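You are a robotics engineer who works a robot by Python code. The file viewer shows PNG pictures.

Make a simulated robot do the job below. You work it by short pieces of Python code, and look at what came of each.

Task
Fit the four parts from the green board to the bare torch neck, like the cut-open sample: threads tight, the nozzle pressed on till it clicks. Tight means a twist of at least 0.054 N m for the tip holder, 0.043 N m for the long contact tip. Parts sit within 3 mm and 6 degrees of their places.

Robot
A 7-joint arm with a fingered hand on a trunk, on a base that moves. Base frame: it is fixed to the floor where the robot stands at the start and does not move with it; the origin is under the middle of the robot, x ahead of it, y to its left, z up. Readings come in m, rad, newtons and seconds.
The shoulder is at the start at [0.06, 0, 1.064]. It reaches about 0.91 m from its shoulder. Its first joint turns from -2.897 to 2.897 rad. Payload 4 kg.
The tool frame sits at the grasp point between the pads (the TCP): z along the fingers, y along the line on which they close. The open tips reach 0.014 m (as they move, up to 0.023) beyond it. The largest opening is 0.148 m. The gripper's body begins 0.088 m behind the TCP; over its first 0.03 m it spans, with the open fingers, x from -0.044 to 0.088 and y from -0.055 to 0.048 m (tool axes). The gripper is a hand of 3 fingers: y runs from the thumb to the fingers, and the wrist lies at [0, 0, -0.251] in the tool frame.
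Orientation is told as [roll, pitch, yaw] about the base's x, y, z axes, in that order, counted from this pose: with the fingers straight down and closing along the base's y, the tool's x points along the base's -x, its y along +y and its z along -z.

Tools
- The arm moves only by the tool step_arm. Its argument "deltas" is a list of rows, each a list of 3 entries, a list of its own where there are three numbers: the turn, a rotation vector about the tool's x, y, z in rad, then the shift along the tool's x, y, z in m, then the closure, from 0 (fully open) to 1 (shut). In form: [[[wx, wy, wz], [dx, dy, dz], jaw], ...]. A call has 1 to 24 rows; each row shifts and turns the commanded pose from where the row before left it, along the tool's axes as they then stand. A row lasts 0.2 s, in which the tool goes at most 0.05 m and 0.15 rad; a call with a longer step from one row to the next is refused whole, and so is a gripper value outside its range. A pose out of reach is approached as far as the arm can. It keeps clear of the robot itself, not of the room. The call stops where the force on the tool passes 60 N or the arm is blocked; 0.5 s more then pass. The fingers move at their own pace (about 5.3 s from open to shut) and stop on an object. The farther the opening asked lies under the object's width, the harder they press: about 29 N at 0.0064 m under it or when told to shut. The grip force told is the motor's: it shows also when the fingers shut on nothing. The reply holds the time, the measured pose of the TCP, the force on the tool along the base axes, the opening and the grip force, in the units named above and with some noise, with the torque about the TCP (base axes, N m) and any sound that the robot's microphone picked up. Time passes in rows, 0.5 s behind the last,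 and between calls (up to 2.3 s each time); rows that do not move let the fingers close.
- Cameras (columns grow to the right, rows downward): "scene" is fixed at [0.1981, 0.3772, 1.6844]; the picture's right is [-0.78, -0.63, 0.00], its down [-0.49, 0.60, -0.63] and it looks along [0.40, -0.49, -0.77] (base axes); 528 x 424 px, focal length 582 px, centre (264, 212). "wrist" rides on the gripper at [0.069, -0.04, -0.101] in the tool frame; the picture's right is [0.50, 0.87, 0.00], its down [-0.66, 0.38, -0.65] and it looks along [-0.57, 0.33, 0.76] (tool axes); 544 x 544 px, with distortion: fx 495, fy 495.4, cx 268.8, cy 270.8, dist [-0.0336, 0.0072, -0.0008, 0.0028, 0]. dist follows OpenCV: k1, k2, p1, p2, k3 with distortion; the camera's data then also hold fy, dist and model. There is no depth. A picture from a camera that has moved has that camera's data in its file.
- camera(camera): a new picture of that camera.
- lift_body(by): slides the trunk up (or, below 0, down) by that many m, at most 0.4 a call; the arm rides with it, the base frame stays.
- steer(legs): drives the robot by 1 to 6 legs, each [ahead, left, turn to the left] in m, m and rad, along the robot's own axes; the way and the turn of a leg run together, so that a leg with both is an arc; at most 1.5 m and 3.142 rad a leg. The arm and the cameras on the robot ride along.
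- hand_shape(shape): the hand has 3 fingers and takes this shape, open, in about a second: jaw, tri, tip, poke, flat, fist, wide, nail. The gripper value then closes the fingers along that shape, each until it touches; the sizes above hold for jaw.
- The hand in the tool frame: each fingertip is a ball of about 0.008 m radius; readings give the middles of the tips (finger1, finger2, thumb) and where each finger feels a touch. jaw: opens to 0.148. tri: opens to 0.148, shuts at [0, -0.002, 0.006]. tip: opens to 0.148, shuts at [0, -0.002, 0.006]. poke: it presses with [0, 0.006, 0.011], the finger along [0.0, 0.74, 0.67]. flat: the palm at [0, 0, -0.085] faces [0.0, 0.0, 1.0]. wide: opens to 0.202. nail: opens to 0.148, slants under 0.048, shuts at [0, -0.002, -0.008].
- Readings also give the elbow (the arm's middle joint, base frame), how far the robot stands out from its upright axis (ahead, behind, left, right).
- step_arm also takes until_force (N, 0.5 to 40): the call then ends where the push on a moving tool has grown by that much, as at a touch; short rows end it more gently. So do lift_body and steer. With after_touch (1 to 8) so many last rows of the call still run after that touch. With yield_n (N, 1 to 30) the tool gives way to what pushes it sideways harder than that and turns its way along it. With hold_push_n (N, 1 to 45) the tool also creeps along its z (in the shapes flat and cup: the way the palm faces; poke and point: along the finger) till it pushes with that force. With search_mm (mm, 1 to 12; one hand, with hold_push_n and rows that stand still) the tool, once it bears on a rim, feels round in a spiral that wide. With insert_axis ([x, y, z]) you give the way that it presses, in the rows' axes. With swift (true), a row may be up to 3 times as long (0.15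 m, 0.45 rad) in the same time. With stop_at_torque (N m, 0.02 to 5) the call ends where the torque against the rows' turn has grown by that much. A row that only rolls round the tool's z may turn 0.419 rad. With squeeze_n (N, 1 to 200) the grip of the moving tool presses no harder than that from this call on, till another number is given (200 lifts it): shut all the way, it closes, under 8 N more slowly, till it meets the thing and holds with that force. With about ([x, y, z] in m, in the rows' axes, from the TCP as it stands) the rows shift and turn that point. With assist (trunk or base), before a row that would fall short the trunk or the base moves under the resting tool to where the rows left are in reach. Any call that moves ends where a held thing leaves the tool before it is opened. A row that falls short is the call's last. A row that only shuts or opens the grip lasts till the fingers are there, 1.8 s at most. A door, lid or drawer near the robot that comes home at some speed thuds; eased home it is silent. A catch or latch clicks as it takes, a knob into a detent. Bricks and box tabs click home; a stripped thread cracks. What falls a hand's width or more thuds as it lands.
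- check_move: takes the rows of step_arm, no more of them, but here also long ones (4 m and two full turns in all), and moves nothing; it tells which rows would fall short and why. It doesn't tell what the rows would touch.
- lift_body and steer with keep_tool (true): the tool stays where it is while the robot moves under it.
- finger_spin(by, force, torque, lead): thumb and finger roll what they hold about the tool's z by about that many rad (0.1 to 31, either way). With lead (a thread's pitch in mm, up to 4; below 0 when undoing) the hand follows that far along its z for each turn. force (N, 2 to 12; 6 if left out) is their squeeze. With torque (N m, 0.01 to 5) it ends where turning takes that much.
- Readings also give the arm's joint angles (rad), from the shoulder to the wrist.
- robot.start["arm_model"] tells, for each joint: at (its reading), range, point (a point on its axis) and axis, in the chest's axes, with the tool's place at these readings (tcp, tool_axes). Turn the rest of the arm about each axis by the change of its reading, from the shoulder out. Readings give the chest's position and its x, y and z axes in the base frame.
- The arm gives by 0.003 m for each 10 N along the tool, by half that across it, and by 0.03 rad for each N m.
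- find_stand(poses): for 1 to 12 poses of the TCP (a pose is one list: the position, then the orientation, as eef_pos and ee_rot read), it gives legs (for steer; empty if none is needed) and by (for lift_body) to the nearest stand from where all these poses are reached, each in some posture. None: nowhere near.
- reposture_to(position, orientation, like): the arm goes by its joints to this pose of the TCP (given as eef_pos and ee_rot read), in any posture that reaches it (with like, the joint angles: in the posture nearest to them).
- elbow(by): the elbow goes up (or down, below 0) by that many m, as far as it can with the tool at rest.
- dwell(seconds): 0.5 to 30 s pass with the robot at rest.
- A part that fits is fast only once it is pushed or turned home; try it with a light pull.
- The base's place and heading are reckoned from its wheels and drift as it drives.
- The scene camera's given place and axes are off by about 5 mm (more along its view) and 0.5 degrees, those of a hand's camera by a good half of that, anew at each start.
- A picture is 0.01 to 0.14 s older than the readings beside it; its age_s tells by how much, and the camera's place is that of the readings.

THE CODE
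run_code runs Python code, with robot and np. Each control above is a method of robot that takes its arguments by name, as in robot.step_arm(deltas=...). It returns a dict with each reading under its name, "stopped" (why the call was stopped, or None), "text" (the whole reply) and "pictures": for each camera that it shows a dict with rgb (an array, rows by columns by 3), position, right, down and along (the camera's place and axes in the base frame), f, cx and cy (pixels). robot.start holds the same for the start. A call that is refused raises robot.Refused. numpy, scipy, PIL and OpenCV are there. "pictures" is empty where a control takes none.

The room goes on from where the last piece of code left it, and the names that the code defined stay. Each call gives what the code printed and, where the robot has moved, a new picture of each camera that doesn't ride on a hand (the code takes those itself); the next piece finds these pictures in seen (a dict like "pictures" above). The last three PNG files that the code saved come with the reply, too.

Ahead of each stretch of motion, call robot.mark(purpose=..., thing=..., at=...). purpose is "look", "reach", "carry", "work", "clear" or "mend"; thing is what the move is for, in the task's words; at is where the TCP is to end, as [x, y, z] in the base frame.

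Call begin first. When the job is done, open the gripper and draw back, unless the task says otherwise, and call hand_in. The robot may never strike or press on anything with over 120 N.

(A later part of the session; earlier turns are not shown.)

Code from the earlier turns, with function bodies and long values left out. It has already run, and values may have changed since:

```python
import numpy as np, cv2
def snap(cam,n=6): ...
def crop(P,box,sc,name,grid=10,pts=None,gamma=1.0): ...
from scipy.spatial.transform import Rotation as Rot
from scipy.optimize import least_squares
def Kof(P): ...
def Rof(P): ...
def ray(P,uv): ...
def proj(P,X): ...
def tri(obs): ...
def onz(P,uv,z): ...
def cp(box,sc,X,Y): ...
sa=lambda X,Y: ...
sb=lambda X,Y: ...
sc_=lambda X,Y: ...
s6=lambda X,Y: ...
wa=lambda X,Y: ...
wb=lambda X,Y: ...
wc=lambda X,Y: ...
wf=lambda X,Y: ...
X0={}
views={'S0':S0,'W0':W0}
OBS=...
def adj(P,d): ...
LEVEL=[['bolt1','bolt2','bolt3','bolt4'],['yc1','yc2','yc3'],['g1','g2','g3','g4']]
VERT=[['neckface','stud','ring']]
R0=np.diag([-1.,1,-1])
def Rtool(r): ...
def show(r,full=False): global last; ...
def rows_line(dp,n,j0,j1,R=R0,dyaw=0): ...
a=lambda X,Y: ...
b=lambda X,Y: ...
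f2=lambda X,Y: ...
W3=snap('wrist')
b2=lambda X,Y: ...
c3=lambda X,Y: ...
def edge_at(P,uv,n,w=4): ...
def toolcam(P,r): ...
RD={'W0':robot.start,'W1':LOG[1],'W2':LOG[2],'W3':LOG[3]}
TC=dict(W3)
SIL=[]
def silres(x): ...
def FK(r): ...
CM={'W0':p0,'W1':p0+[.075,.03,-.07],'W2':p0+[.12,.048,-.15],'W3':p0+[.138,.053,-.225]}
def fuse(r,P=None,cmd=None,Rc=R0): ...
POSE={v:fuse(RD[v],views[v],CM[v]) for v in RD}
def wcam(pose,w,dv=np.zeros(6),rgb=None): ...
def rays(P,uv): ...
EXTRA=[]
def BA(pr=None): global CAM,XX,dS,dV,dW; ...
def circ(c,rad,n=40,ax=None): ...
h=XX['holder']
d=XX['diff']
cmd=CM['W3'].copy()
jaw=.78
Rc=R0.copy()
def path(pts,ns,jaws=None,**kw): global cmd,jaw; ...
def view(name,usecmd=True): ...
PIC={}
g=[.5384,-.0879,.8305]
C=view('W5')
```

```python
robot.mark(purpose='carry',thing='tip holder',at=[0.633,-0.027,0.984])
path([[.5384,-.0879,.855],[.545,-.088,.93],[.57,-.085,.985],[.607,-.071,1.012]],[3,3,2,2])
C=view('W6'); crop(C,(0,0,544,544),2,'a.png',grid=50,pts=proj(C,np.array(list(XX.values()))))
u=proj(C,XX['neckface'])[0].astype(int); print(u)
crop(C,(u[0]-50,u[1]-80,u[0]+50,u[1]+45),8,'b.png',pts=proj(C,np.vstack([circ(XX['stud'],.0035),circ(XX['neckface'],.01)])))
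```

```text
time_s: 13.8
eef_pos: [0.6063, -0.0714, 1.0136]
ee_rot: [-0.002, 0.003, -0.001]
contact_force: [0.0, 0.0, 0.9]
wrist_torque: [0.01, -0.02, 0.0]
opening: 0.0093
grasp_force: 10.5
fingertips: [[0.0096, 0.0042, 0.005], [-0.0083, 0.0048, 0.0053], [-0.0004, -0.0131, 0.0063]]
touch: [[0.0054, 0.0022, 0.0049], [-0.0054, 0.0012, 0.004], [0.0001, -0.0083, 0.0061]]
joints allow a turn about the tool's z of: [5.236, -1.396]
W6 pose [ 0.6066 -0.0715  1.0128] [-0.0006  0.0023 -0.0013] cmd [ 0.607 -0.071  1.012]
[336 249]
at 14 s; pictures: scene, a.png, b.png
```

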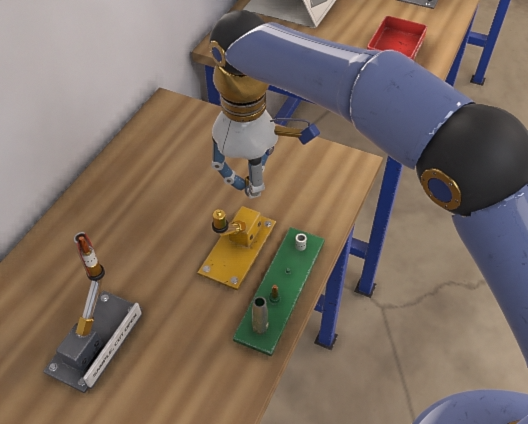

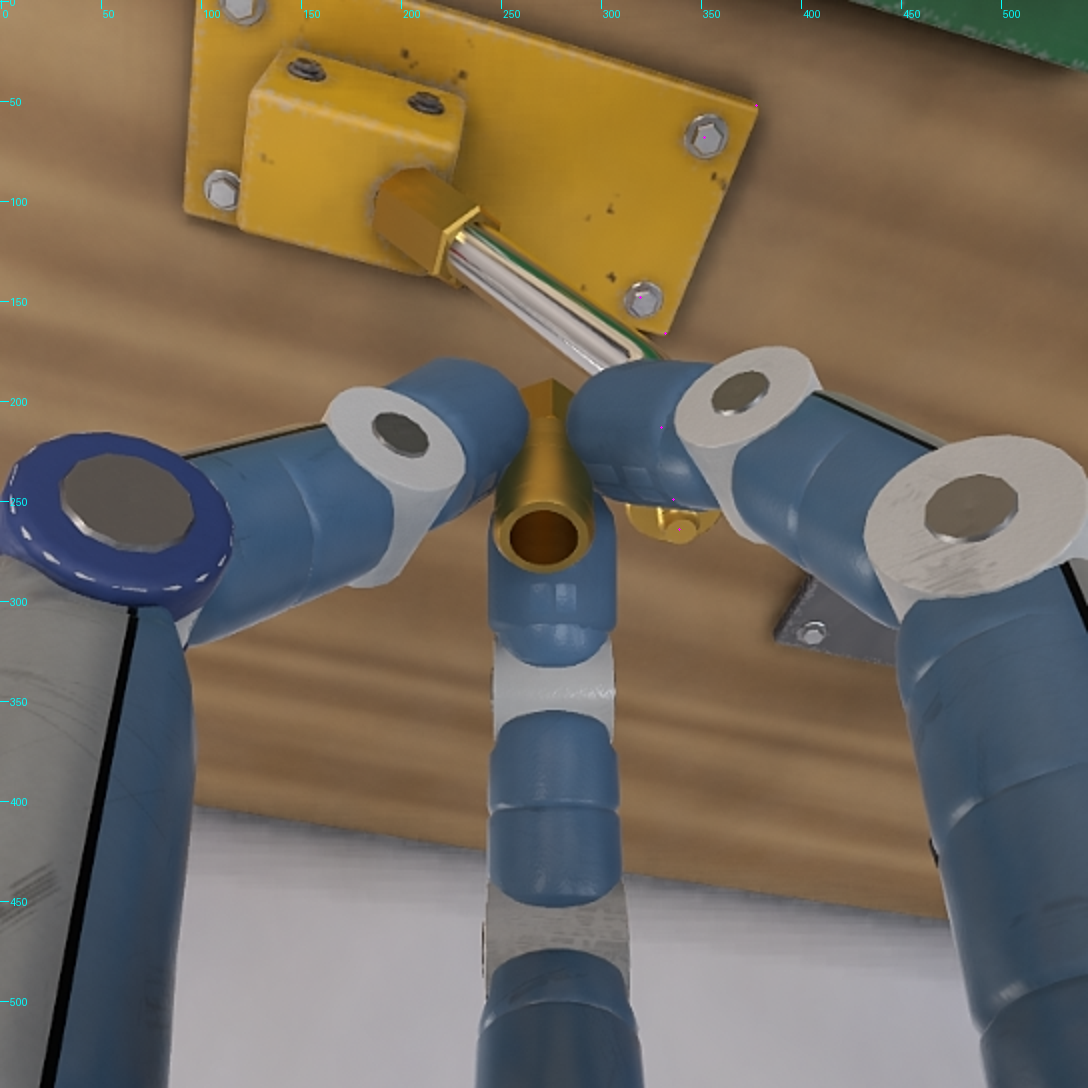

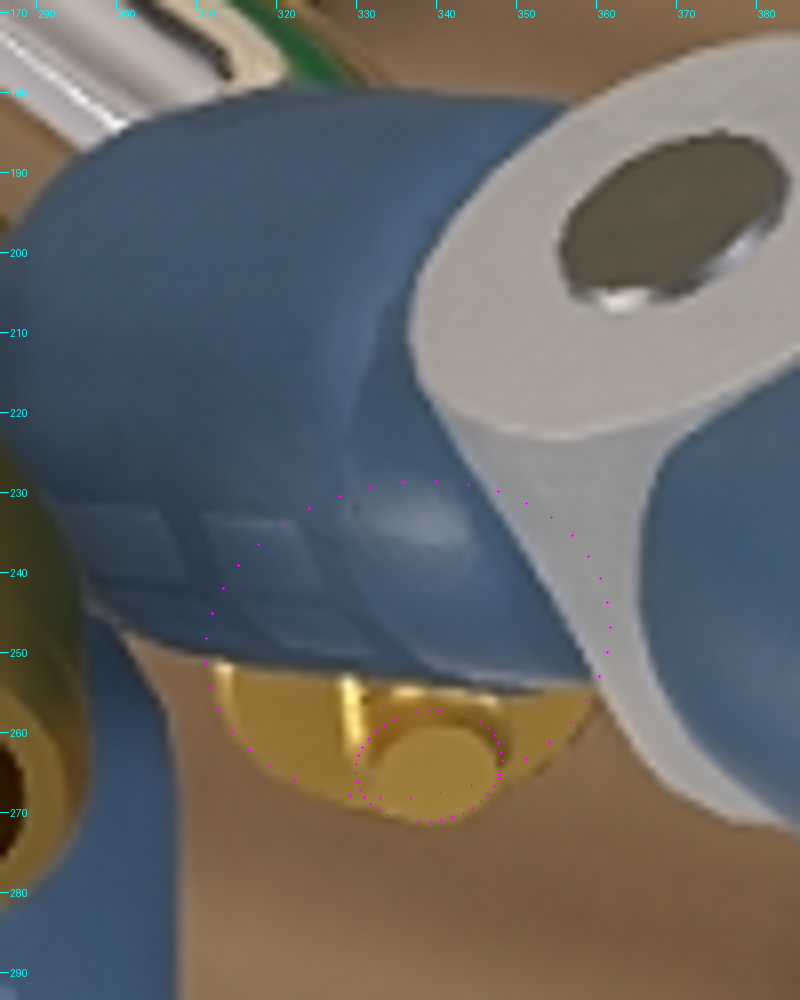

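```python
views['W6']=PIC['W6']
OBS+=[('W6','stud',cp((286,169),8,430,773),.35),('W6','yc2',f2(758,108),.8),('W6','yc3',f2(667,335),.8),('W6','bolt2',f2(707,139),.6),('W6','bolt3',f2(644,302),.6)]
path([[.6328,-.0262,1.008]],[4])
C=view('W7'); crop(C,(0,0,544,544),2,'a.png',grid=50,pts=proj(C,np.array(list(XX.values()))))
crop(C,(220,95,330,215),9,'b.png',pts=proj(C,np.vstack([circ(XX['stud'],.0032),circ(XX['neckface'],.0095)])))
crop(C,(220,175,330,295),9,'c.png',gamma=.7)
```

```text
time_s: 15.0
eef_pos: [0.6321, -0.0283, 1.0074]
ee_rot: [-0.002, 0.003, -0.001]
contact_force: [0.4, 0.1, -0.2]
wrist_torque: [0.01, 0.0, 0.0]
opening: 0.0087
grasp_force: 10.8
fingertips: [[0.01, 0.0047, 0.0057], [-0.0091, 0.0048, 0.005], [-0.0004, -0.0131, 0.0063]]
touch: [[0.0063, 0.0025, 0.0058], [-0.0048, 0.0012, 0.0049], [-0.0002, -0.0081, 0.006]]
joints allow a turn about the tool's z of: [5.061, -1.571]
W7 pose [ 0.6326 -0.0272  1.0078] [-0.001   0.0021 -0.0009] cmd [ 0.6328 -0.0262  1.008 ]
at 15 s; pictures: scene, a.png, b.png, c.png
```

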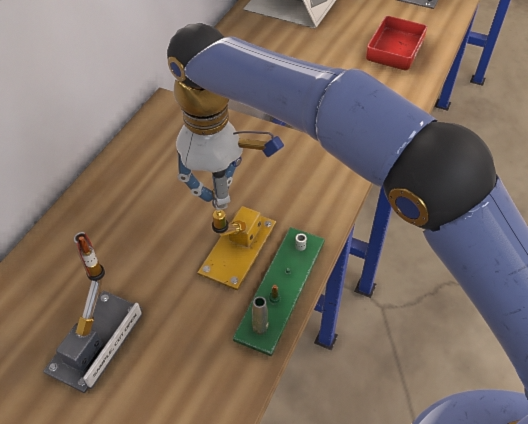

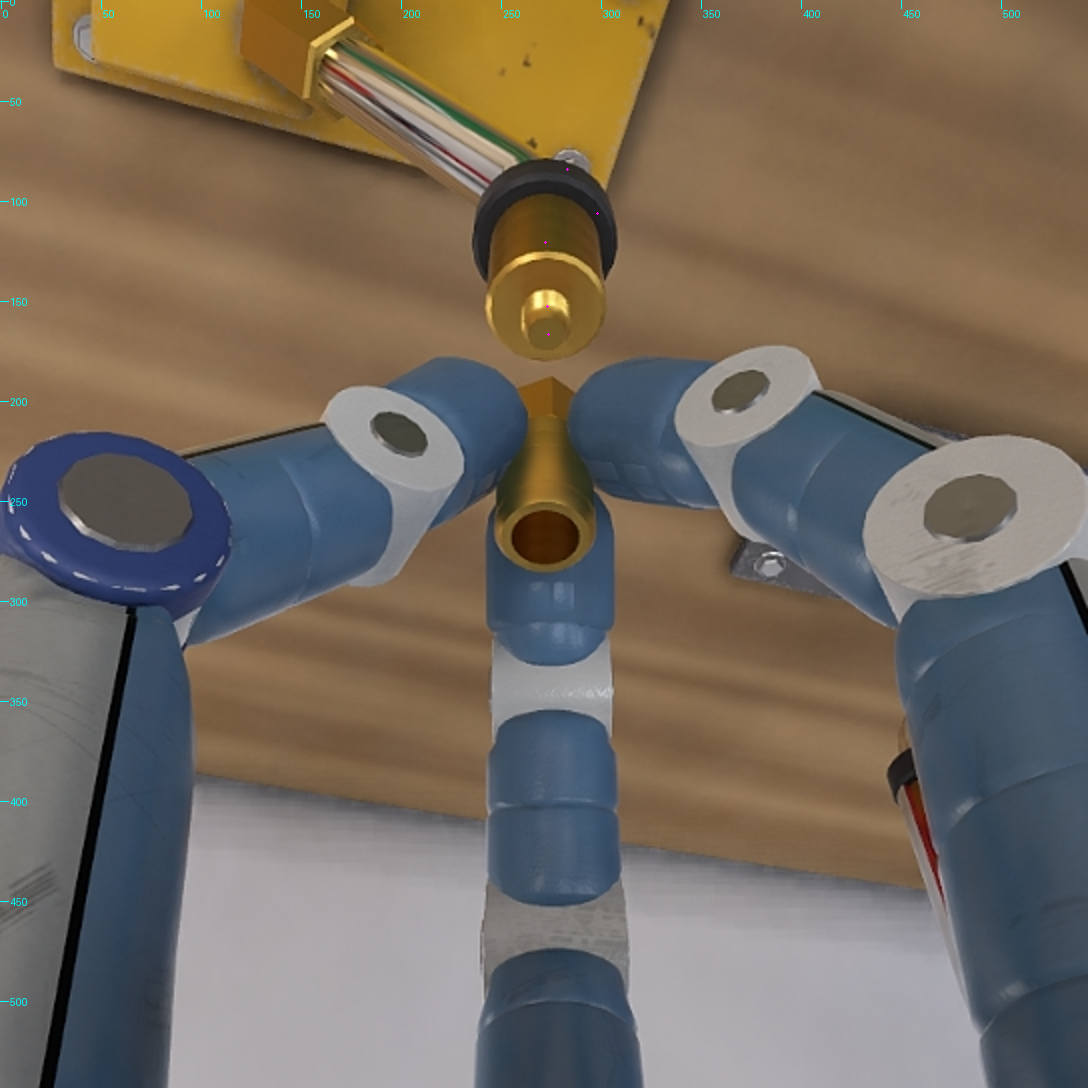

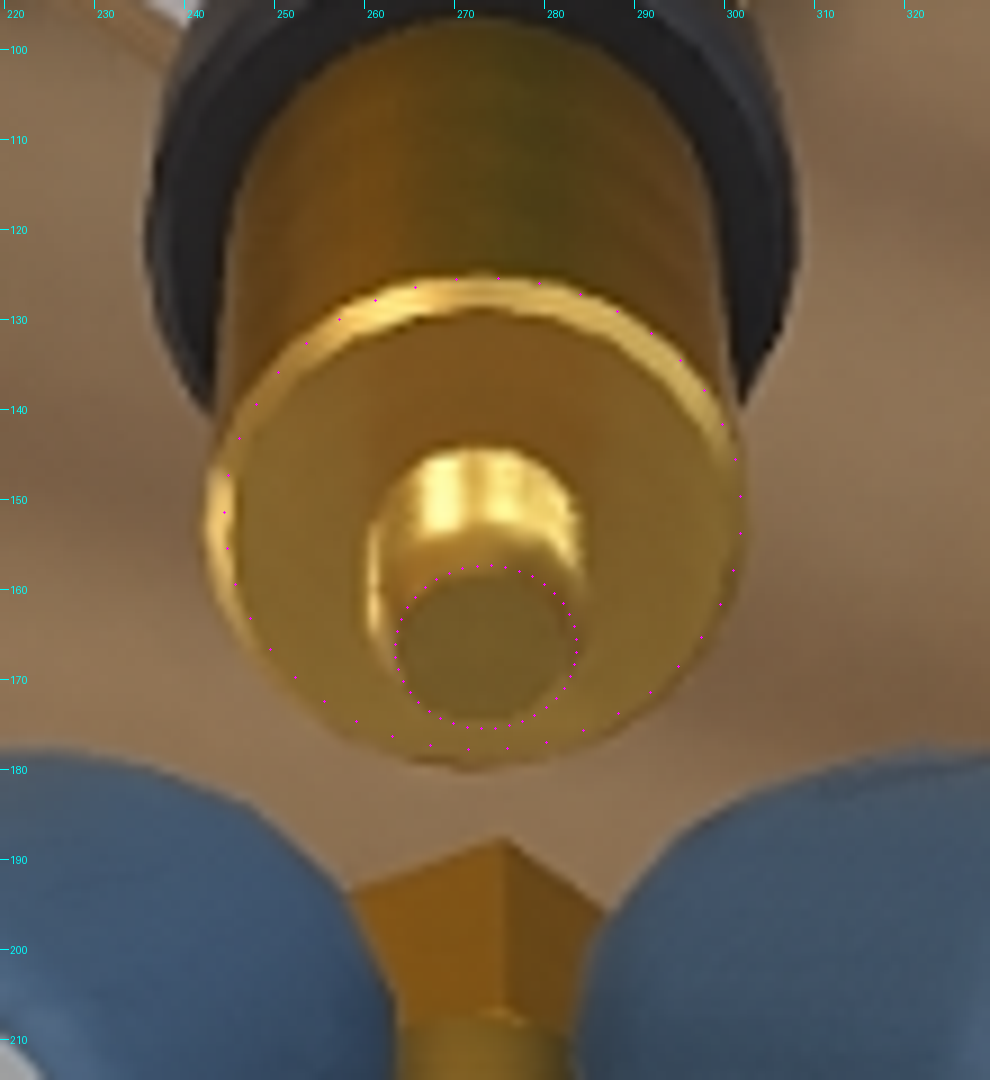

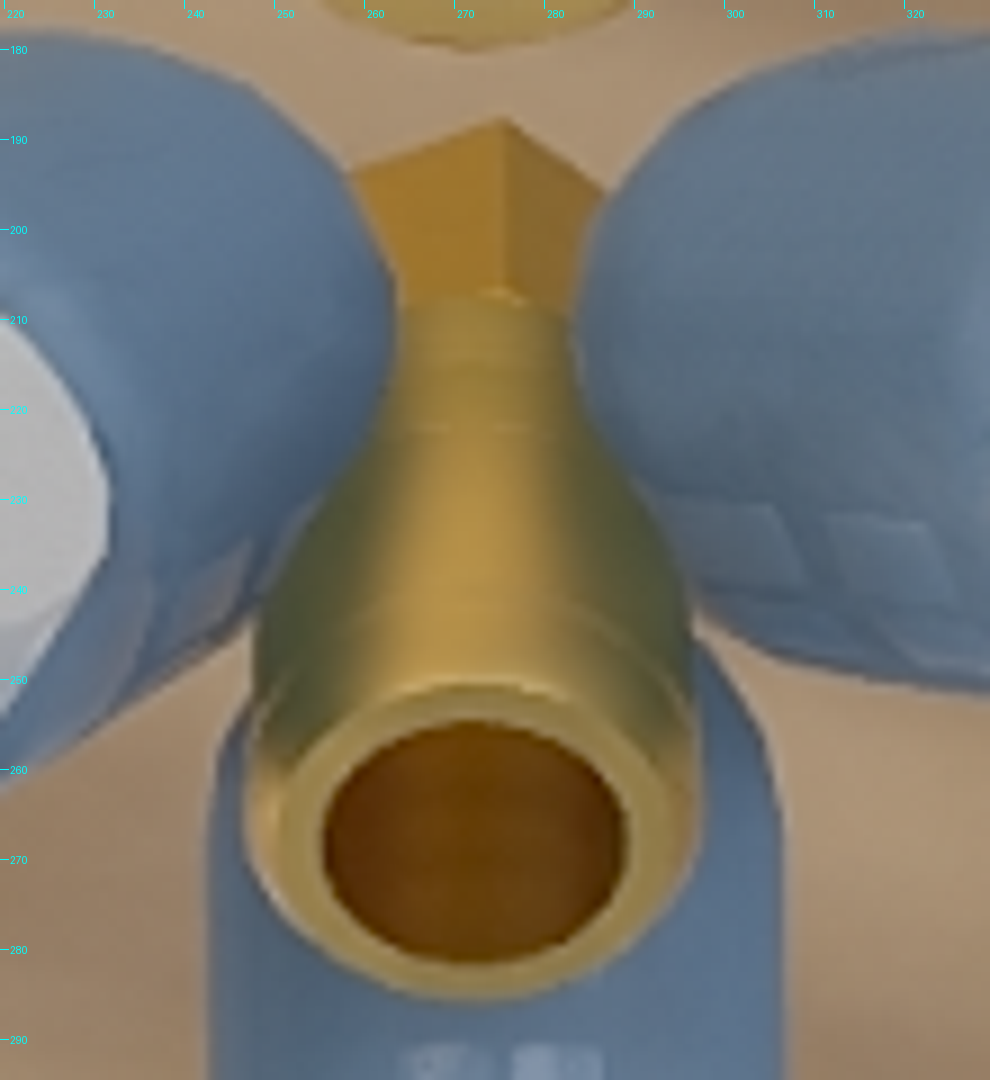

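```python
views['W7']=PIC['W7']
OBS+=[('W7','stud',cp((220,95),9,485,645),.3),('W7','neckface',cp((220,95),9,476,539),.4)]
BA(['stud','neckface','holder','ring','tip','diff','noz','g1'])
T=adj(TC,dW)
def totool(v,X): 
    p,R=POSE[v]; dv=dV.get(v,np.zeros(6)); return (Rot.from_rotvec(dv[3:]).as_matrix()@R).T@(X-p-dv[:3])
zt=totool('W5',XX['holder'])[2]; print('top z in tool',zt)
# hexagon corner on the board (W4) gives its radius
c4=onz(CAM['W4'],cp((210,160),8,527,175),XX['holder'][2]-.028)-XX['holder']; print('corner',c4,np.hypot(*c4[:2]))
for q in[(345,224),(660,288)]:
    c=onz(CAM['W4'],cp((210,160),8,*q),XX['holder'][2]-.028)-XX['holder']; print(c,np.hypot(*c[:2]))
top=onz(T,cp((220,175),9,475,842),zt); print('top',top)
cs=[onz(T,cp((220,175),9,*q),zt+.028) for q in[(502,117),(347,174),(607,194)]]; print(cs)
e1=cs[1]-cs[0];e2=cs[2]-cs[0];e1/=np.linalg.norm(e1);e2/=np.linalg.norm(e2);bis=(e1+e2)/np.linalg.norm(e1+e2); print(np.degrees(np.arccos(e1@e2)))
print('bottom',cs[0]+bis*np.hypot(*c4[:2]))
print('stud in tool',totool('W7',XX['stud']))
```

```text
cost 56.177818374687774 225 
dS [-0.004   0.0011  0.0118 -0.0014 -0.0099  0.0007] 
dW [-0.0026 -0.0007  0.0047  0.0045  0.0032  0.005 ] [0.0002 0.0007 0.0011 0.0014 0.0014 0.0017] [ 0.0088  0.0088 -0.001  -0.0005]
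diff [ 0.5539 -0.146   0.8343] [0.77 0.4  1.55]
g1 [ 0.5964 -0.17    0.8076] [0.92 0.48 1.55]
holder [ 0.5383 -0.0883  0.836 ] [0.67 0.45 1.4 ]
neckface [ 0.6335 -0.0265  0.9551] [0.65 0.46 1.3 ]
noz [0.5063 0.0275 0.8918] [0.65 0.64 1.36]
ring [ 0.6335 -0.0265  0.9294] [0.67 0.49 1.63]
stud [ 0.6334 -0.0265  0.9636] [0.65 0.47 1.32]
tip [ 0.5223 -0.0306  0.8483] [0.68 0.56 1.46]
big W3 bolt2 [-0.2665 -1.128 ]
W0 [-0.14  0.02  0.12  0.78 -0.23  0.18]
W1 [-0.01  0.01 -0.08  0.13  0.25 -0.22]
W2 [-0.09 -0.04  0.06  0.31 -0.04  0.06]
W3 [ 0.23  0.2   0.05 -0.47  0.22  0.14]
W4 [ 0.1  -0.04  0.04 -0.03  0.06  0.19]
W6 [-0.14 -0.3  -0.26 -0.81  0.01 -0.12]
W7 [0.04 0.15 0.07 0.09 0.04 0.  ]
top z in tool -0.006110626524126459
corner [-0.0062 -0.0017 -0.028 ] 0.006470223825161489
[-0.0014 -0.0063 -0.028 ] 0.00642551868442334
[-0.0046  0.0047 -0.028 ] 0.006581622559835005
top [-0.001  -0.0002 -0.0061]
[array([ 0.0043, -0.002 ,  0.0219]), array([ 0.0001, -0.0052,  0.0219]), array([0.0035, 0.0022, 0.0219])]
117.03141037056136
bottom [-0.0018  0.0003  0.0219]
stud in tool [-0.0008  0.0006  0.0443]
at 15 s; pictures: none, as the robot has not moved
```

```python
path([[.6320,-.0261,.9875]],[4])
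C=view('W8'); 
crop(C,(220,130,330,290),7,'b.png',pts=proj(C,np.vstack([circ(XX['stud'],.0032),circ(XX['neckface'],.0095)])))
S=snap('scene'); crop(S,(190,175,250,240),14,'a.png')
```

```text
time_s: 16.1
eef_pos: [0.6308, -0.0269, 0.9888]
ee_rot: [0.0, 0.003, -0.001]
contact_force: [-0.8, -0.2, -0.5]
wrist_torque: [0.02, 0.01, 0.01]
opening: 0.0087
grasp_force: 11.1
fingertips: [[0.01, 0.0047, 0.0057], [-0.0091, 0.0048, 0.005], [-0.0004, -0.0131, 0.0063]]
touch: [[0.0063, 0.0011, 0.0065], [-0.0044, 0.0017, 0.0046], [0.0003, -0.0076, 0.0057]]
joints allow a turn about the tool's z of: [5.061, -1.571]
W8 pose [ 0.6312 -0.0265  0.9875] [-0.0001  0.0028 -0.0005] cmd [ 0.632  -0.0261  0.9875]
at 16 s; pictures: scene, b.png, a.png
```

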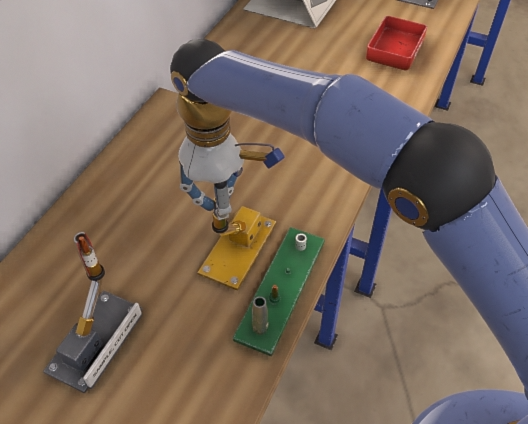

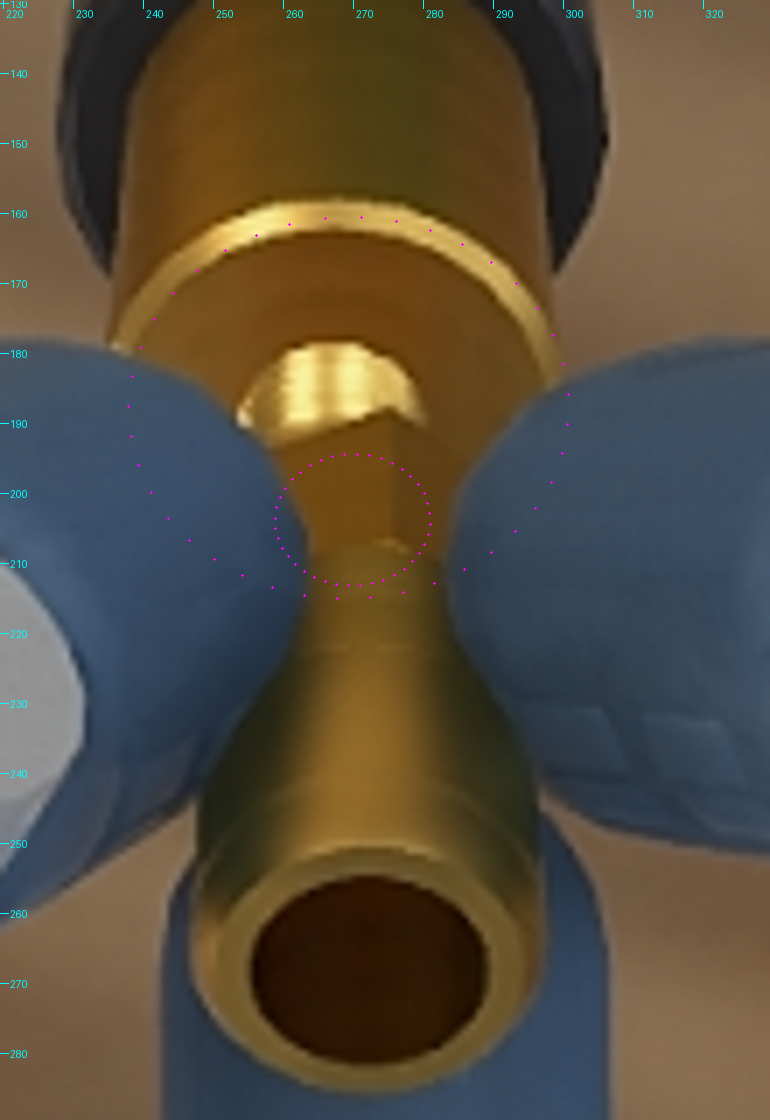

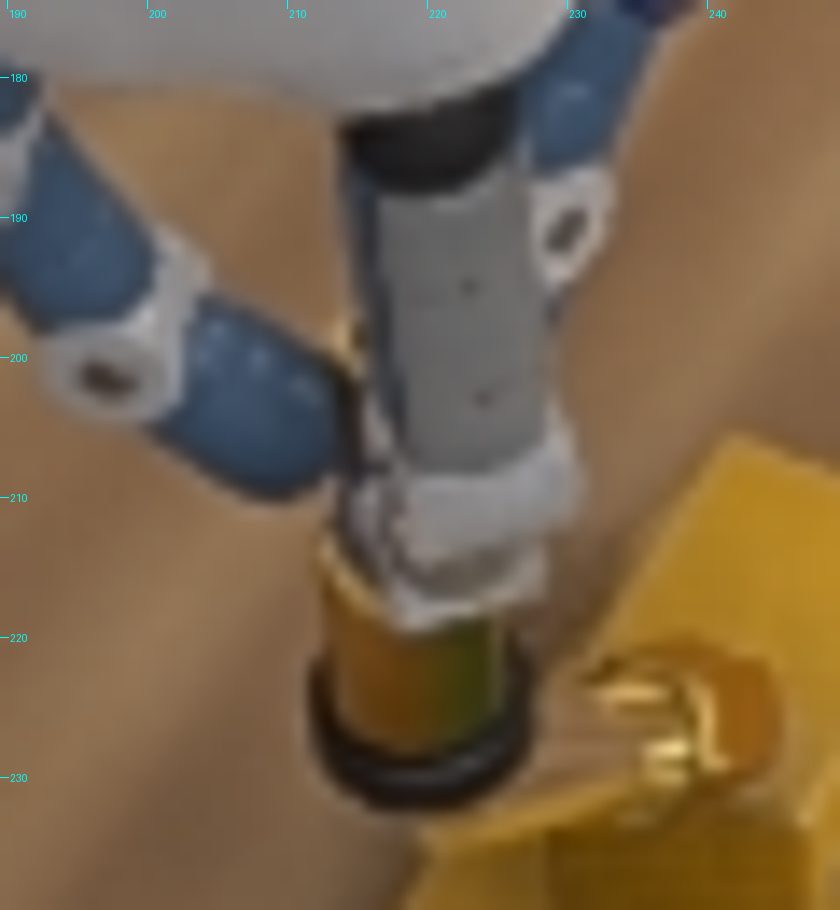

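```python
path([[.6327,-.0272,.9865],[.6327,-.0272,.9775]],[2,9],until_force=3)
C=view('W9',False); 
crop(C,(220,130,330,290),7,'b.png',pts=proj(C,np.vstack([circ(XX['stud'],.0032),circ(XX['neckface'],.0095)])))
```

```text
time_s: 18.2
eef_pos: [0.6313, -0.0262, 0.9827]
ee_rot: [0.0, 0.001, -0.001]
contact_force: [-1.9, 1.3, -0.9]
wrist_torque: [-0.02, 0.0, -0.03]
opening: 0.0089
grasp_force: 13.0
fingertips: [[0.01, 0.0047, 0.0057], [-0.0088, 0.0041, 0.0056], [-0.0004, -0.0131, 0.0063]]
touch: [[0.0071, 0.0008, 0.006], [-0.0046, 0.0005, 0.0052], [-0.0001, -0.0079, 0.006]]
joints allow a turn about the tool's z of: [5.061, -1.571]
stopped in row 8: the force on the tool changed by as much as was asked; the commanded pose now lies on the row's line, as far along as the tool got
W9 pose [ 0.6317 -0.0268  0.9829] [-0.0001  0.0011 -0.0001] cmd [ 0.6327 -0.0272  0.9775]
at 18 s; pictures: scene, b.png
```

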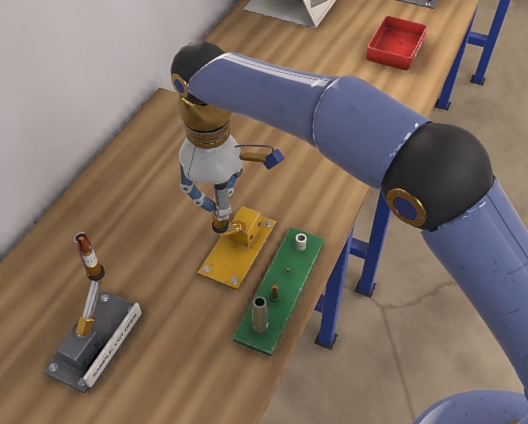

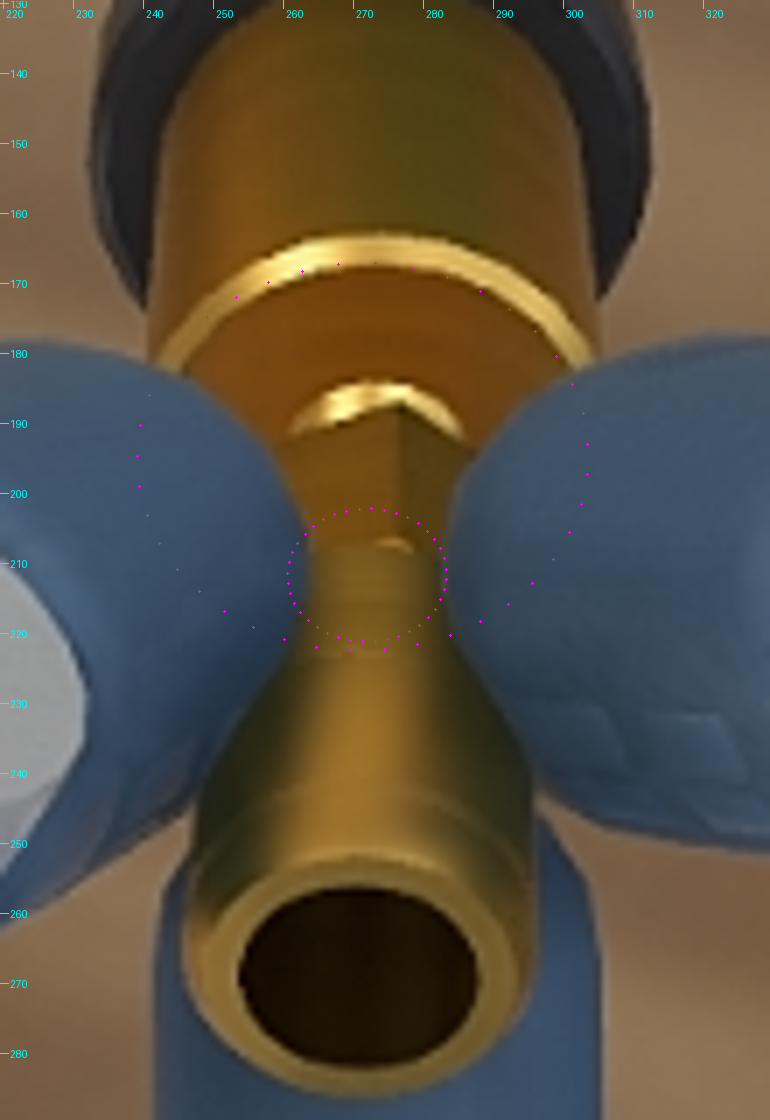

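```python
def rel(dp,n,j=None,still=0,**kw):
    global cmd,jaw
    j1=jaw if j is None else j
    rows=rows_line(dp,n,jaw,j1,R=Rc)+rows_line([0,0,0],still,j1,j1) if still else rows_line(dp,n,jaw,j1,R=Rc)
    r=robot.step_arm(deltas=rows,**kw); cmd=cmd+np.array(dp); jaw=j1; return show(r)
cmd[2]=.9827
robot.mark(purpose='work',thing='tip holder',at=[0.632,-0.027,0.977])
rel([-.0002,.0006,0],1,still=4,hold_push_n=3)
C=view('W10',False); 
crop(C,(220,130,330,290),7,'b.png',pts=proj(C,np.vstack([circ(XX['stud'],.0032),circ(XX['neckface'],.0095)])))
```

```text
time_s: 19.4
eef_pos: [0.6334, -0.0276, 0.9823]
ee_rot: [0.0, 0.001, -0.001]
contact_force: [-1.0, -0.5, 1.9]
mean force: [-1.52, 0.31, 1.57]
wrist_torque: [-0.05, 0.01, 0.0]
opening: 0.009
grasp_force: 14.7
fingertips: [[0.01, 0.0047, 0.005], [-0.0082, 0.0053, 0.0048], [-0.0004, -0.0131, 0.0063]]
touch: [[0.0063, 0.0011, 0.0054], [-0.0045, 0.0009, 0.0048], [-0.0002, -0.0075, 0.0064]]
joints allow a turn about the tool's z of: [5.061, -1.571]
W10 pose [ 0.6326 -0.0274  0.9812] [-0.0006  0.0007 -0.0015] cmd [ 0.6325 -0.0266  0.9827]
at 19 s; pictures: scene, b.png
```

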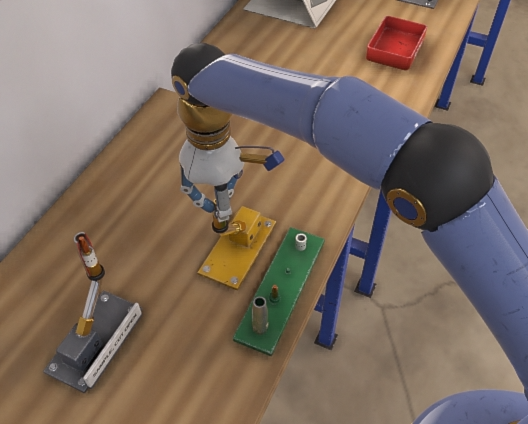

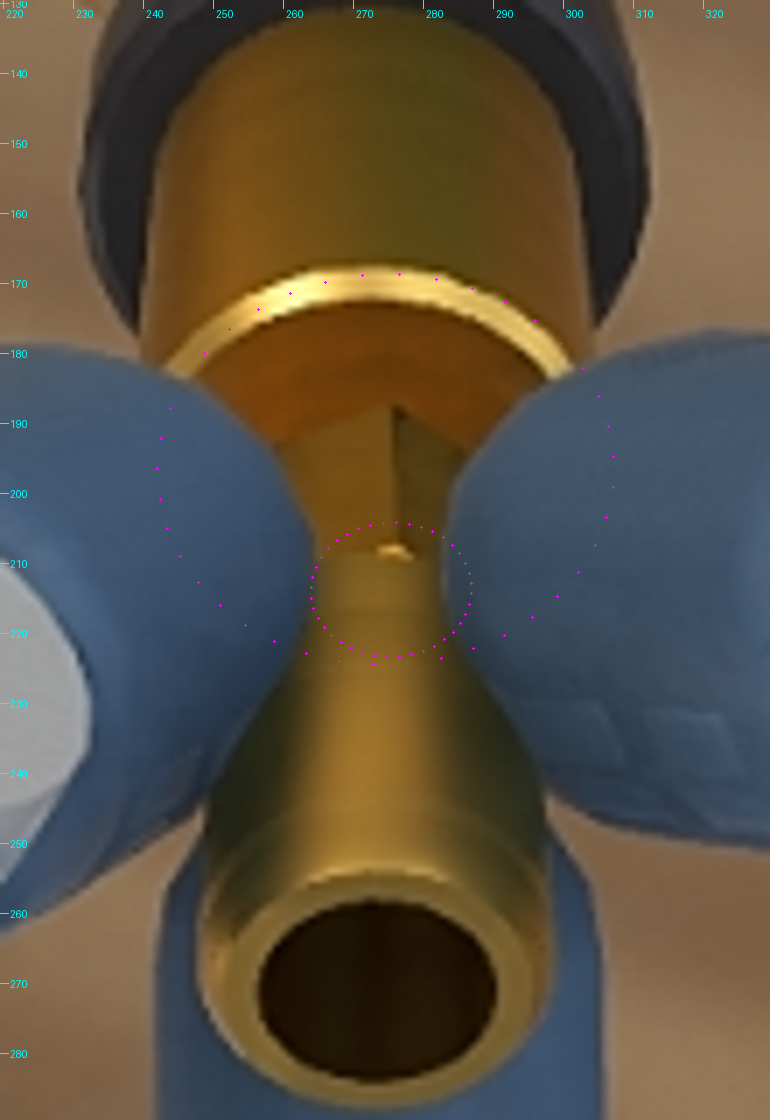

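```python
r=show(robot.finger_spin(by=6.3,force=8,torque=0.08,lead=1.25),True)
C=view('W11',False); 
crop(C,(200,130,350,310),6,'b.png',pts=proj(C,np.vstack([circ(XX['neckface'],.0095)])))
```

```text
time_s: 35.9
eef_pos: [0.6303, -0.0275, 0.9796]
ee_rot: [-0.002, 0.0, 3.129]
contact_force: [-0.2, -0.3, -0.2]
mean force: [-0.42, -0.2, -0.7]
wrist_torque: [0.03, -0.01, 0.02]
opening: 0.0152
grasp_force: 0.1
shape: tip
fingertips: [[0.0141, 0.009, 0.0061], [-0.0134, 0.0079, 0.0059], [-0.0005, -0.0151, 0.0062]]
joint angles: [-0.232, 0.782, -0.532, 1.14, 0.379, 1.312, 1.318]
elbow: [0.3145, 0.0436, 1.2842]
trunk travel left (down, up): [-0.499, 0.091]
robot x, y, heading: [0.001, 0.0006, -0.0]
stands out: [0.726, 0.285, 0.315, 0.261]
chest position: [0.0004, -0.0, 1.063]
chest axes: [[1.0, 0.0, -0.0001], [0.0, 1.0, -0.0001], [0.0001, 0.0001, 1.0]]
fingers rolled: 6.301
strokes: 3
W11 pose [ 0.6306 -0.0282  0.9795] [-0.0005 -0.0014  3.1291] cmd [ 0.6325 -0.0266  0.9827]
at 36 s; pictures: scene, b.png
```

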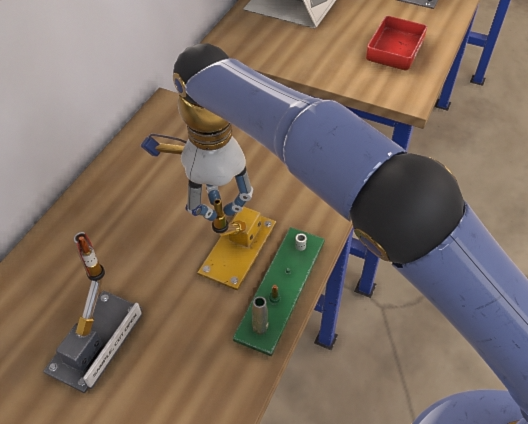

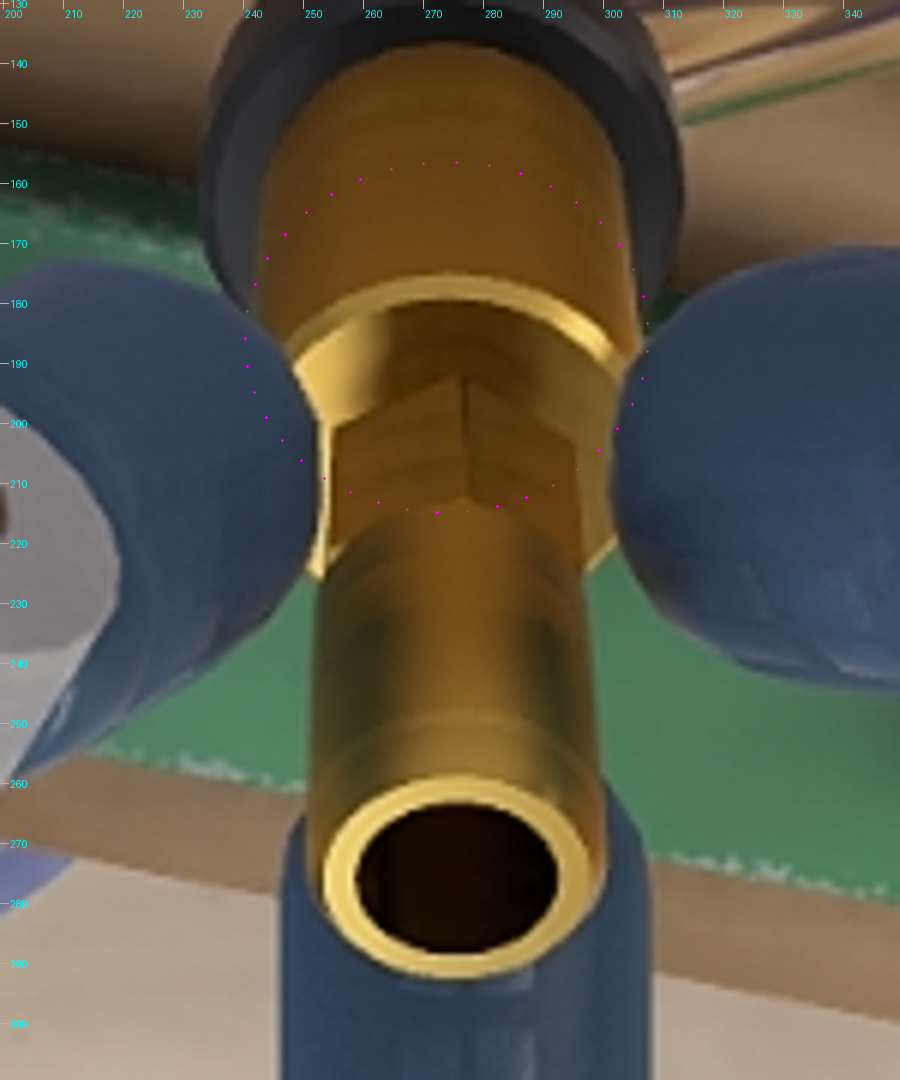

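```python
crop(C,(0,0,544,544),2,'a.png',grid=50,pts=proj(C,np.array(list(XX.values()))))
S1=snap('scene'); crop(S1,(190,175,250,240),14,'b.png')
print({k:proj(C,v)[0].round(1) for k,v in XX.items()})
```

```text
{'bolt1': array([456.4, 142.2]), 'bolt2': array([226.5,  79. ]), 'bolt3': array([252.2, -33.1]), 'diff': array([372.8, 262.2]), 'g1': array([435.9, 205.4]), 'g2': array([393.4, 282.3]), 'g3': array([ 42.8, 217.6]), 'holder': array([282.2, 245.8]), 'neckface': array([273.9, 187. ]), 'noz': array([ 50.6, 269.8]), 'ring': array([273. , 145.5]), 'stud': array([273.9, 203.7]), 'tip': array([182.6, 239.6]), 'yc1': array([463.5, 162. ]), 'yc2': array([201.2,  93.2]), 'yc3': array([231.1, -68.8])}
at 36 s; pictures: a.png, b.png
```

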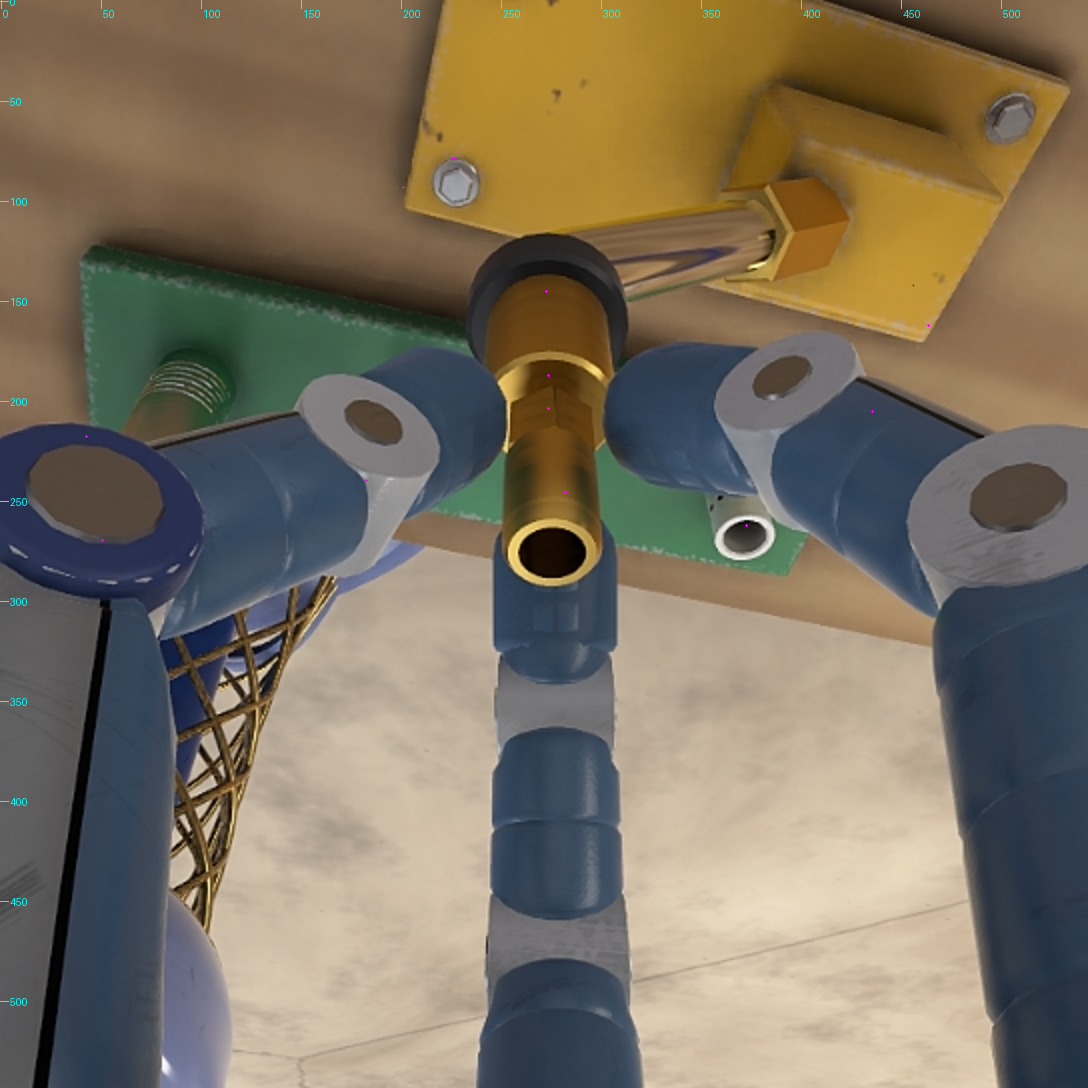

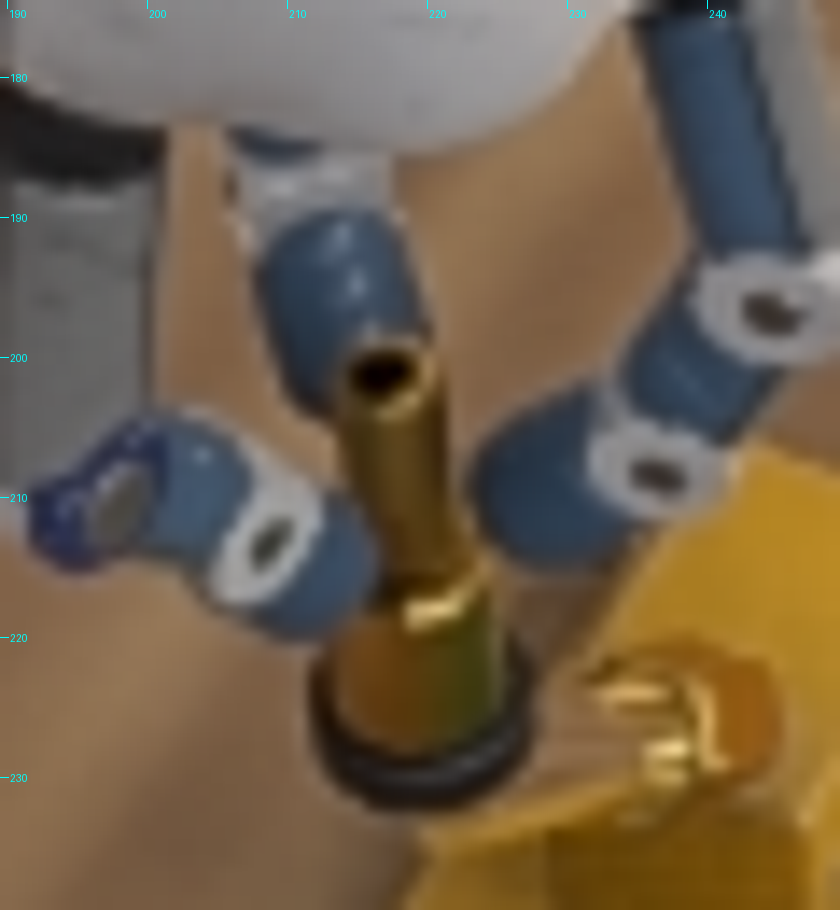

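```python
def fitcirc(P,pts,z,rad=None):
    Q=np.array([onz(P,p,z) for p in pts]); x0=np.r_[Q[:,:2].mean(0),rad or .005]
    best=None
    for dx in([0,0],[.005,0],[-.005,0],[0,.005],[0,-.005]):
        r=least_squares(lambda x:np.r_[np.linalg.norm(Q[:,:2]-x[:2],axis=1)-x[2],0 if rad is None else 10*(x[2]-rad)],x0+np.r_[dx,0])
        if best is None or r.cost<best.cost: best=r
    return np.r_[best.x[:2],z],best.x[2],best.fun.std()
def autocirc(P,c,rad,a0,a1,fix=True,w=2,n=25):
    # angles are counted from the direction toward the camera
    c=np.array(c,float)
    for it in range(3):
        b=np.arctan2(*(P['position']-c)[1::-1]); t=b+np.radians(np.linspace(a0,a1,n)); U=np.c_[np.cos(t),np.sin(t),0*t]; V=np.c_[-np.sin(t),np.cos(t),0*t]
        uv=proj(P,c+rad*U); tg=proj(P,c+rad*U+1e-4*V)-uv; nn=np.c_[tg[:,1],-tg[:,0]]; nn/=np.linalg.norm(nn,axis=1)[:,None]
        pts=[edge_at(P,u,k,w)[0] for u,k in zip(uv,nn)]
        c,rad,s=fitcirc(P,pts,c[2],rad if fix else None)
    return c,rad,s
print(autocirc(CAM['W7'],XX['neckface'],.009,-180,180,False,1.5,50))
c7,rf,_=autocirc(CAM['W7'],XX['neckface'],.009,-180,180,False,1.5,50)
c,_,s=fitcirc(C,[cp((200,130),6,*q) for q in[(305,366),(350,327),(400,305),(452,299),(510,308),(570,338),(618,385)]],XX['neckface'][2],rf); print(c,s)
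c,_,s=autocirc(C,c,rf,-55,55,True,1.5); print(c,s,proj(C,c))
views['W11']=PIC['W11']; views['S1']=S1
OBS+=[('W11','neckface',proj(C,c)[0],.4),('W11','bolt2',f2(455.5,186),.6),('W11','yc2',f2(405,208),.7),('W11','yc1',f2(922,341),.7),('W11','diff',f2(744.5,537),.4),('W11','g2',f2(788,576),.7),
('W11','htop1',cp((200,130),6,458,877),.3),('S1','htop1',cp((190,175),14,381,374),.4)]
VERT[0].append('htop1')
SIL0=SIL; SIL=[]
BA()
```

```text
(array([ 0.6339, -0.0263,  0.9551]), np.float64(0.009297097815046106), np.float64(0.00010898901619569295))
[ 0.6276 -0.0302  0.9551] 0.00010992856081350831
[ 0.6276 -0.0299  0.9551] 5.304979263689386e-05 [[274.0561 207.3491]]
Traceback (most recent call last):
  File "code23", line 27, in <module>
    BA()
    ~~^^
  File "code12", line 47, in BA
    dS,dW,dV,XX,e=unpack(r.x); sd=np.sqrt(np.diag(np.linalg.inv(r.jac.T@r.jac))); a,b,_,SD,_=unpack(sd); CAM=cams(dS,dW,dV)
                                                  ~~~~~~~~~~~~~^^^^^^^^^^^^^^^
numpy.linalg.LinAlgError: Singular matrix
at 36 s; pictures: none, as the robot has not moved
```

```python
def BA(pr=None):
    global dS,dW,XX,dV,CAM,T
    names=sorted({o[1] for o in OBS}); wv=[v for v in views if v[0]=='W']; n0=12+6*len(wv)
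    def unpack(x):
        return x[:6],x[6:12],{v:x[12+6*i:18+6*i] for i,v in enumerate(wv)},{n:x[n0+3*i:n0+3+3*i] for i,n in enumerate(names)}
    def cams(s,w,dv): return {v:(adj(views[v],s) if v[0]=='S' else wcam(POSE[v],w,dv[v],views[v]['rgb'])) for v in views}
    def res(x):
        s,w,dv,X=unpack(x); C=cams(s,w,dv); r=[]
        for v,k,uv,sg in OBS: r+=list((proj(C[v],X[k])[0]-uv)/sg)
        r+=list(s/np.array([.004,.004,.008,.007,.007,.007]))+list(w/np.array([.0025,.0025,.004,.004,.004,.004]))
        for v in wv: r+=list(dv[v]/np.array([.0005]*3+[.0012]*3))
        for L in LEVEL:
            L=[l for l in L if l in X]; r+=[(X[l][2]-X[L[0]][2])/.0002 for l in L[1:]]
        for L in VERT:
            L=[l for l in L if l in X]
            for l in L[1:]: r+=list((X[l][:2]-X[L[0]][:2])/.0002)
        for f in EXTRA: r+=list(f(X,w))
        return np.array(r)
    for n in names:
        if n not in X0: X0[n]=tri([(views[o[0]],o[2]) for o in OBS if o[1]==n])[0]
    x0=np.concatenate([np.zeros(n0)]+[X0[n] for n in names])
    r=least_squares(res,x0,x_scale=0.001)
    dS,dW,dV,XX=unpack(r.x); sd=np.sqrt(np.diag(np.linalg.inv(r.jac.T@r.jac))); a,b,_,SD=unpack(sd); CAM=cams(dS,dW,dV); T=adj(TC,dW)
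    print('cost',r.cost,len(r.fun)-len(x0),'\ndS',dS,'\ndW',dW,b)
    for n in names:
        if pr is None or n in pr: print(n,XX[n],(SD[n]*1000).round(2))
    for i,o in enumerate(OBS):
        e=r.fun[2*i:2*i+2]
        if np.abs(e).max()>2: print('big',o[0],o[1],e*o[3])
    for v in wv: print(v,(dV[v]*1e3).round(2))
BA()
print('cam in tool',T['position'])
print('holder at grasp in tool',totool('W5',XX['holder']),'now',totool('W11',XX['htop1']))
for j,(v,i,pts) in enumerate(SIL0):
    c=np.array(RD[v]['fingertips'][i]); o,d=rays(T,pts)
    rr=least_squares(lambda x:np.linalg.norm(np.cross(np.r_[x[:2],c[2]]-o,d),axis=1)-x[2],np.r_[c[:2],.008],x_scale=.001); print(v,i,c,rr.x)
```

```text
cost 28.749747553909646 107 
dS [-0.001   0.0005  0.0096  0.001  -0.0096  0.0024] 
dW [-0.0026  0.0004 -0.002   0.0036  0.0032  0.0046] [0.0004 0.0018 0.0022 0.0015 0.0015 0.0019]
bolt1 [ 0.6325 -0.1534  0.8124] [0.54 0.44 2.94]
bolt2 [ 0.5994 -0.0184  0.8125] [0.36 0.35 2.93]
bolt3 [ 0.6531 -0.0054  0.8123] [0.5  0.45 2.95]
diff [ 0.5516 -0.1476  0.8393] [0.42 0.38 2.9 ]
g1 [ 0.594  -0.1717  0.813 ] [0.62 0.45 2.95]
g2 [ 0.5278 -0.19    0.813 ] [0.54 0.5  2.95]
g3 [0.4606 0.0488 0.813 ] [0.69 0.76 2.95]
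holder [ 0.5356 -0.0898  0.8417] [0.5  0.38 2.92]
htop1 [ 0.6306 -0.0282  0.9915] [0.38 0.34 2.82]
neckface [ 0.6305 -0.0282  0.9611] [0.34 0.32 2.83]
noz [0.5035 0.0259 0.8975] [0.51 0.57 2.87]
ring [ 0.6305 -0.0282  0.9355] [0.39 0.38 3.02]
stud [ 0.6304 -0.0282  0.9694] [0.38 0.35 2.84]
tip [ 0.5196 -0.0322  0.854 ] [0.52 0.47 2.93]
yc1 [ 0.6248 -0.1678  0.8091] [0.51 0.49 2.93]
yc2 [ 0.5852 -0.0093  0.8091] [0.38 0.38 2.92]
yc3 [0.6614 0.0103 0.8091] [0.55 0.5  2.93]
W0 [-0.31 -0.11  0.13  0.75 -0.3   0.2 ]
W1 [ 0.01 -0.02 -0.13  0.04  0.32 -0.1 ]
W2 [-0.07 -0.02  0.14  0.38 -0.12  0.2 ]
W3 [ 0.4   0.3  -0.03 -0.58  0.36  0.12]
W4 [ 0.23  0.01  0.04 -0.18  0.22  0.24]
W6 [-0.24 -0.36 -0.32 -0.7   0.02 -0.16]
W7 [-0.02  0.15  0.05  0.07  0.07 -0.  ]
W11 [-0.03  0.05  0.15 -0.53  0.02 -0.56]
cam in tool [ 0.0684 -0.0418 -0.103 ]
holder at grasp in tool [ 0.0018 -0.0007 -0.0118] now [ 0.0001  0.0001 -0.0118]
W3 0 [0.0158 0.0089 0.0038] [0.0144 0.0096 0.0092]
W3 1 [-0.0149  0.0095  0.0041] [-0.017   0.0101  0.0094]
W3 2 [ 0.0004 -0.0219  0.0044] [-0.0009 -0.02    0.0092]
W2 0 [0.0274 0.0158 0.0048] [0.0278 0.0167 0.0091]
W2 1 [-0.0272  0.0153  0.0049] [-0.0298  0.0176  0.0094]
W2 2 [-0.0003 -0.0349  0.0056] [-0.0009 -0.035   0.0093]
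W1 0 [0.0478 0.0284 0.0061] [0.0484 0.0294 0.0092]
W1 1 [-0.0482  0.0283  0.0058] [-0.0511  0.0301  0.0096]
W1 2 [ 0.0002 -0.0581  0.0059] [-0.0008 -0.0604  0.009 ]
at 36 s; pictures: none, as the robot has not moved
```

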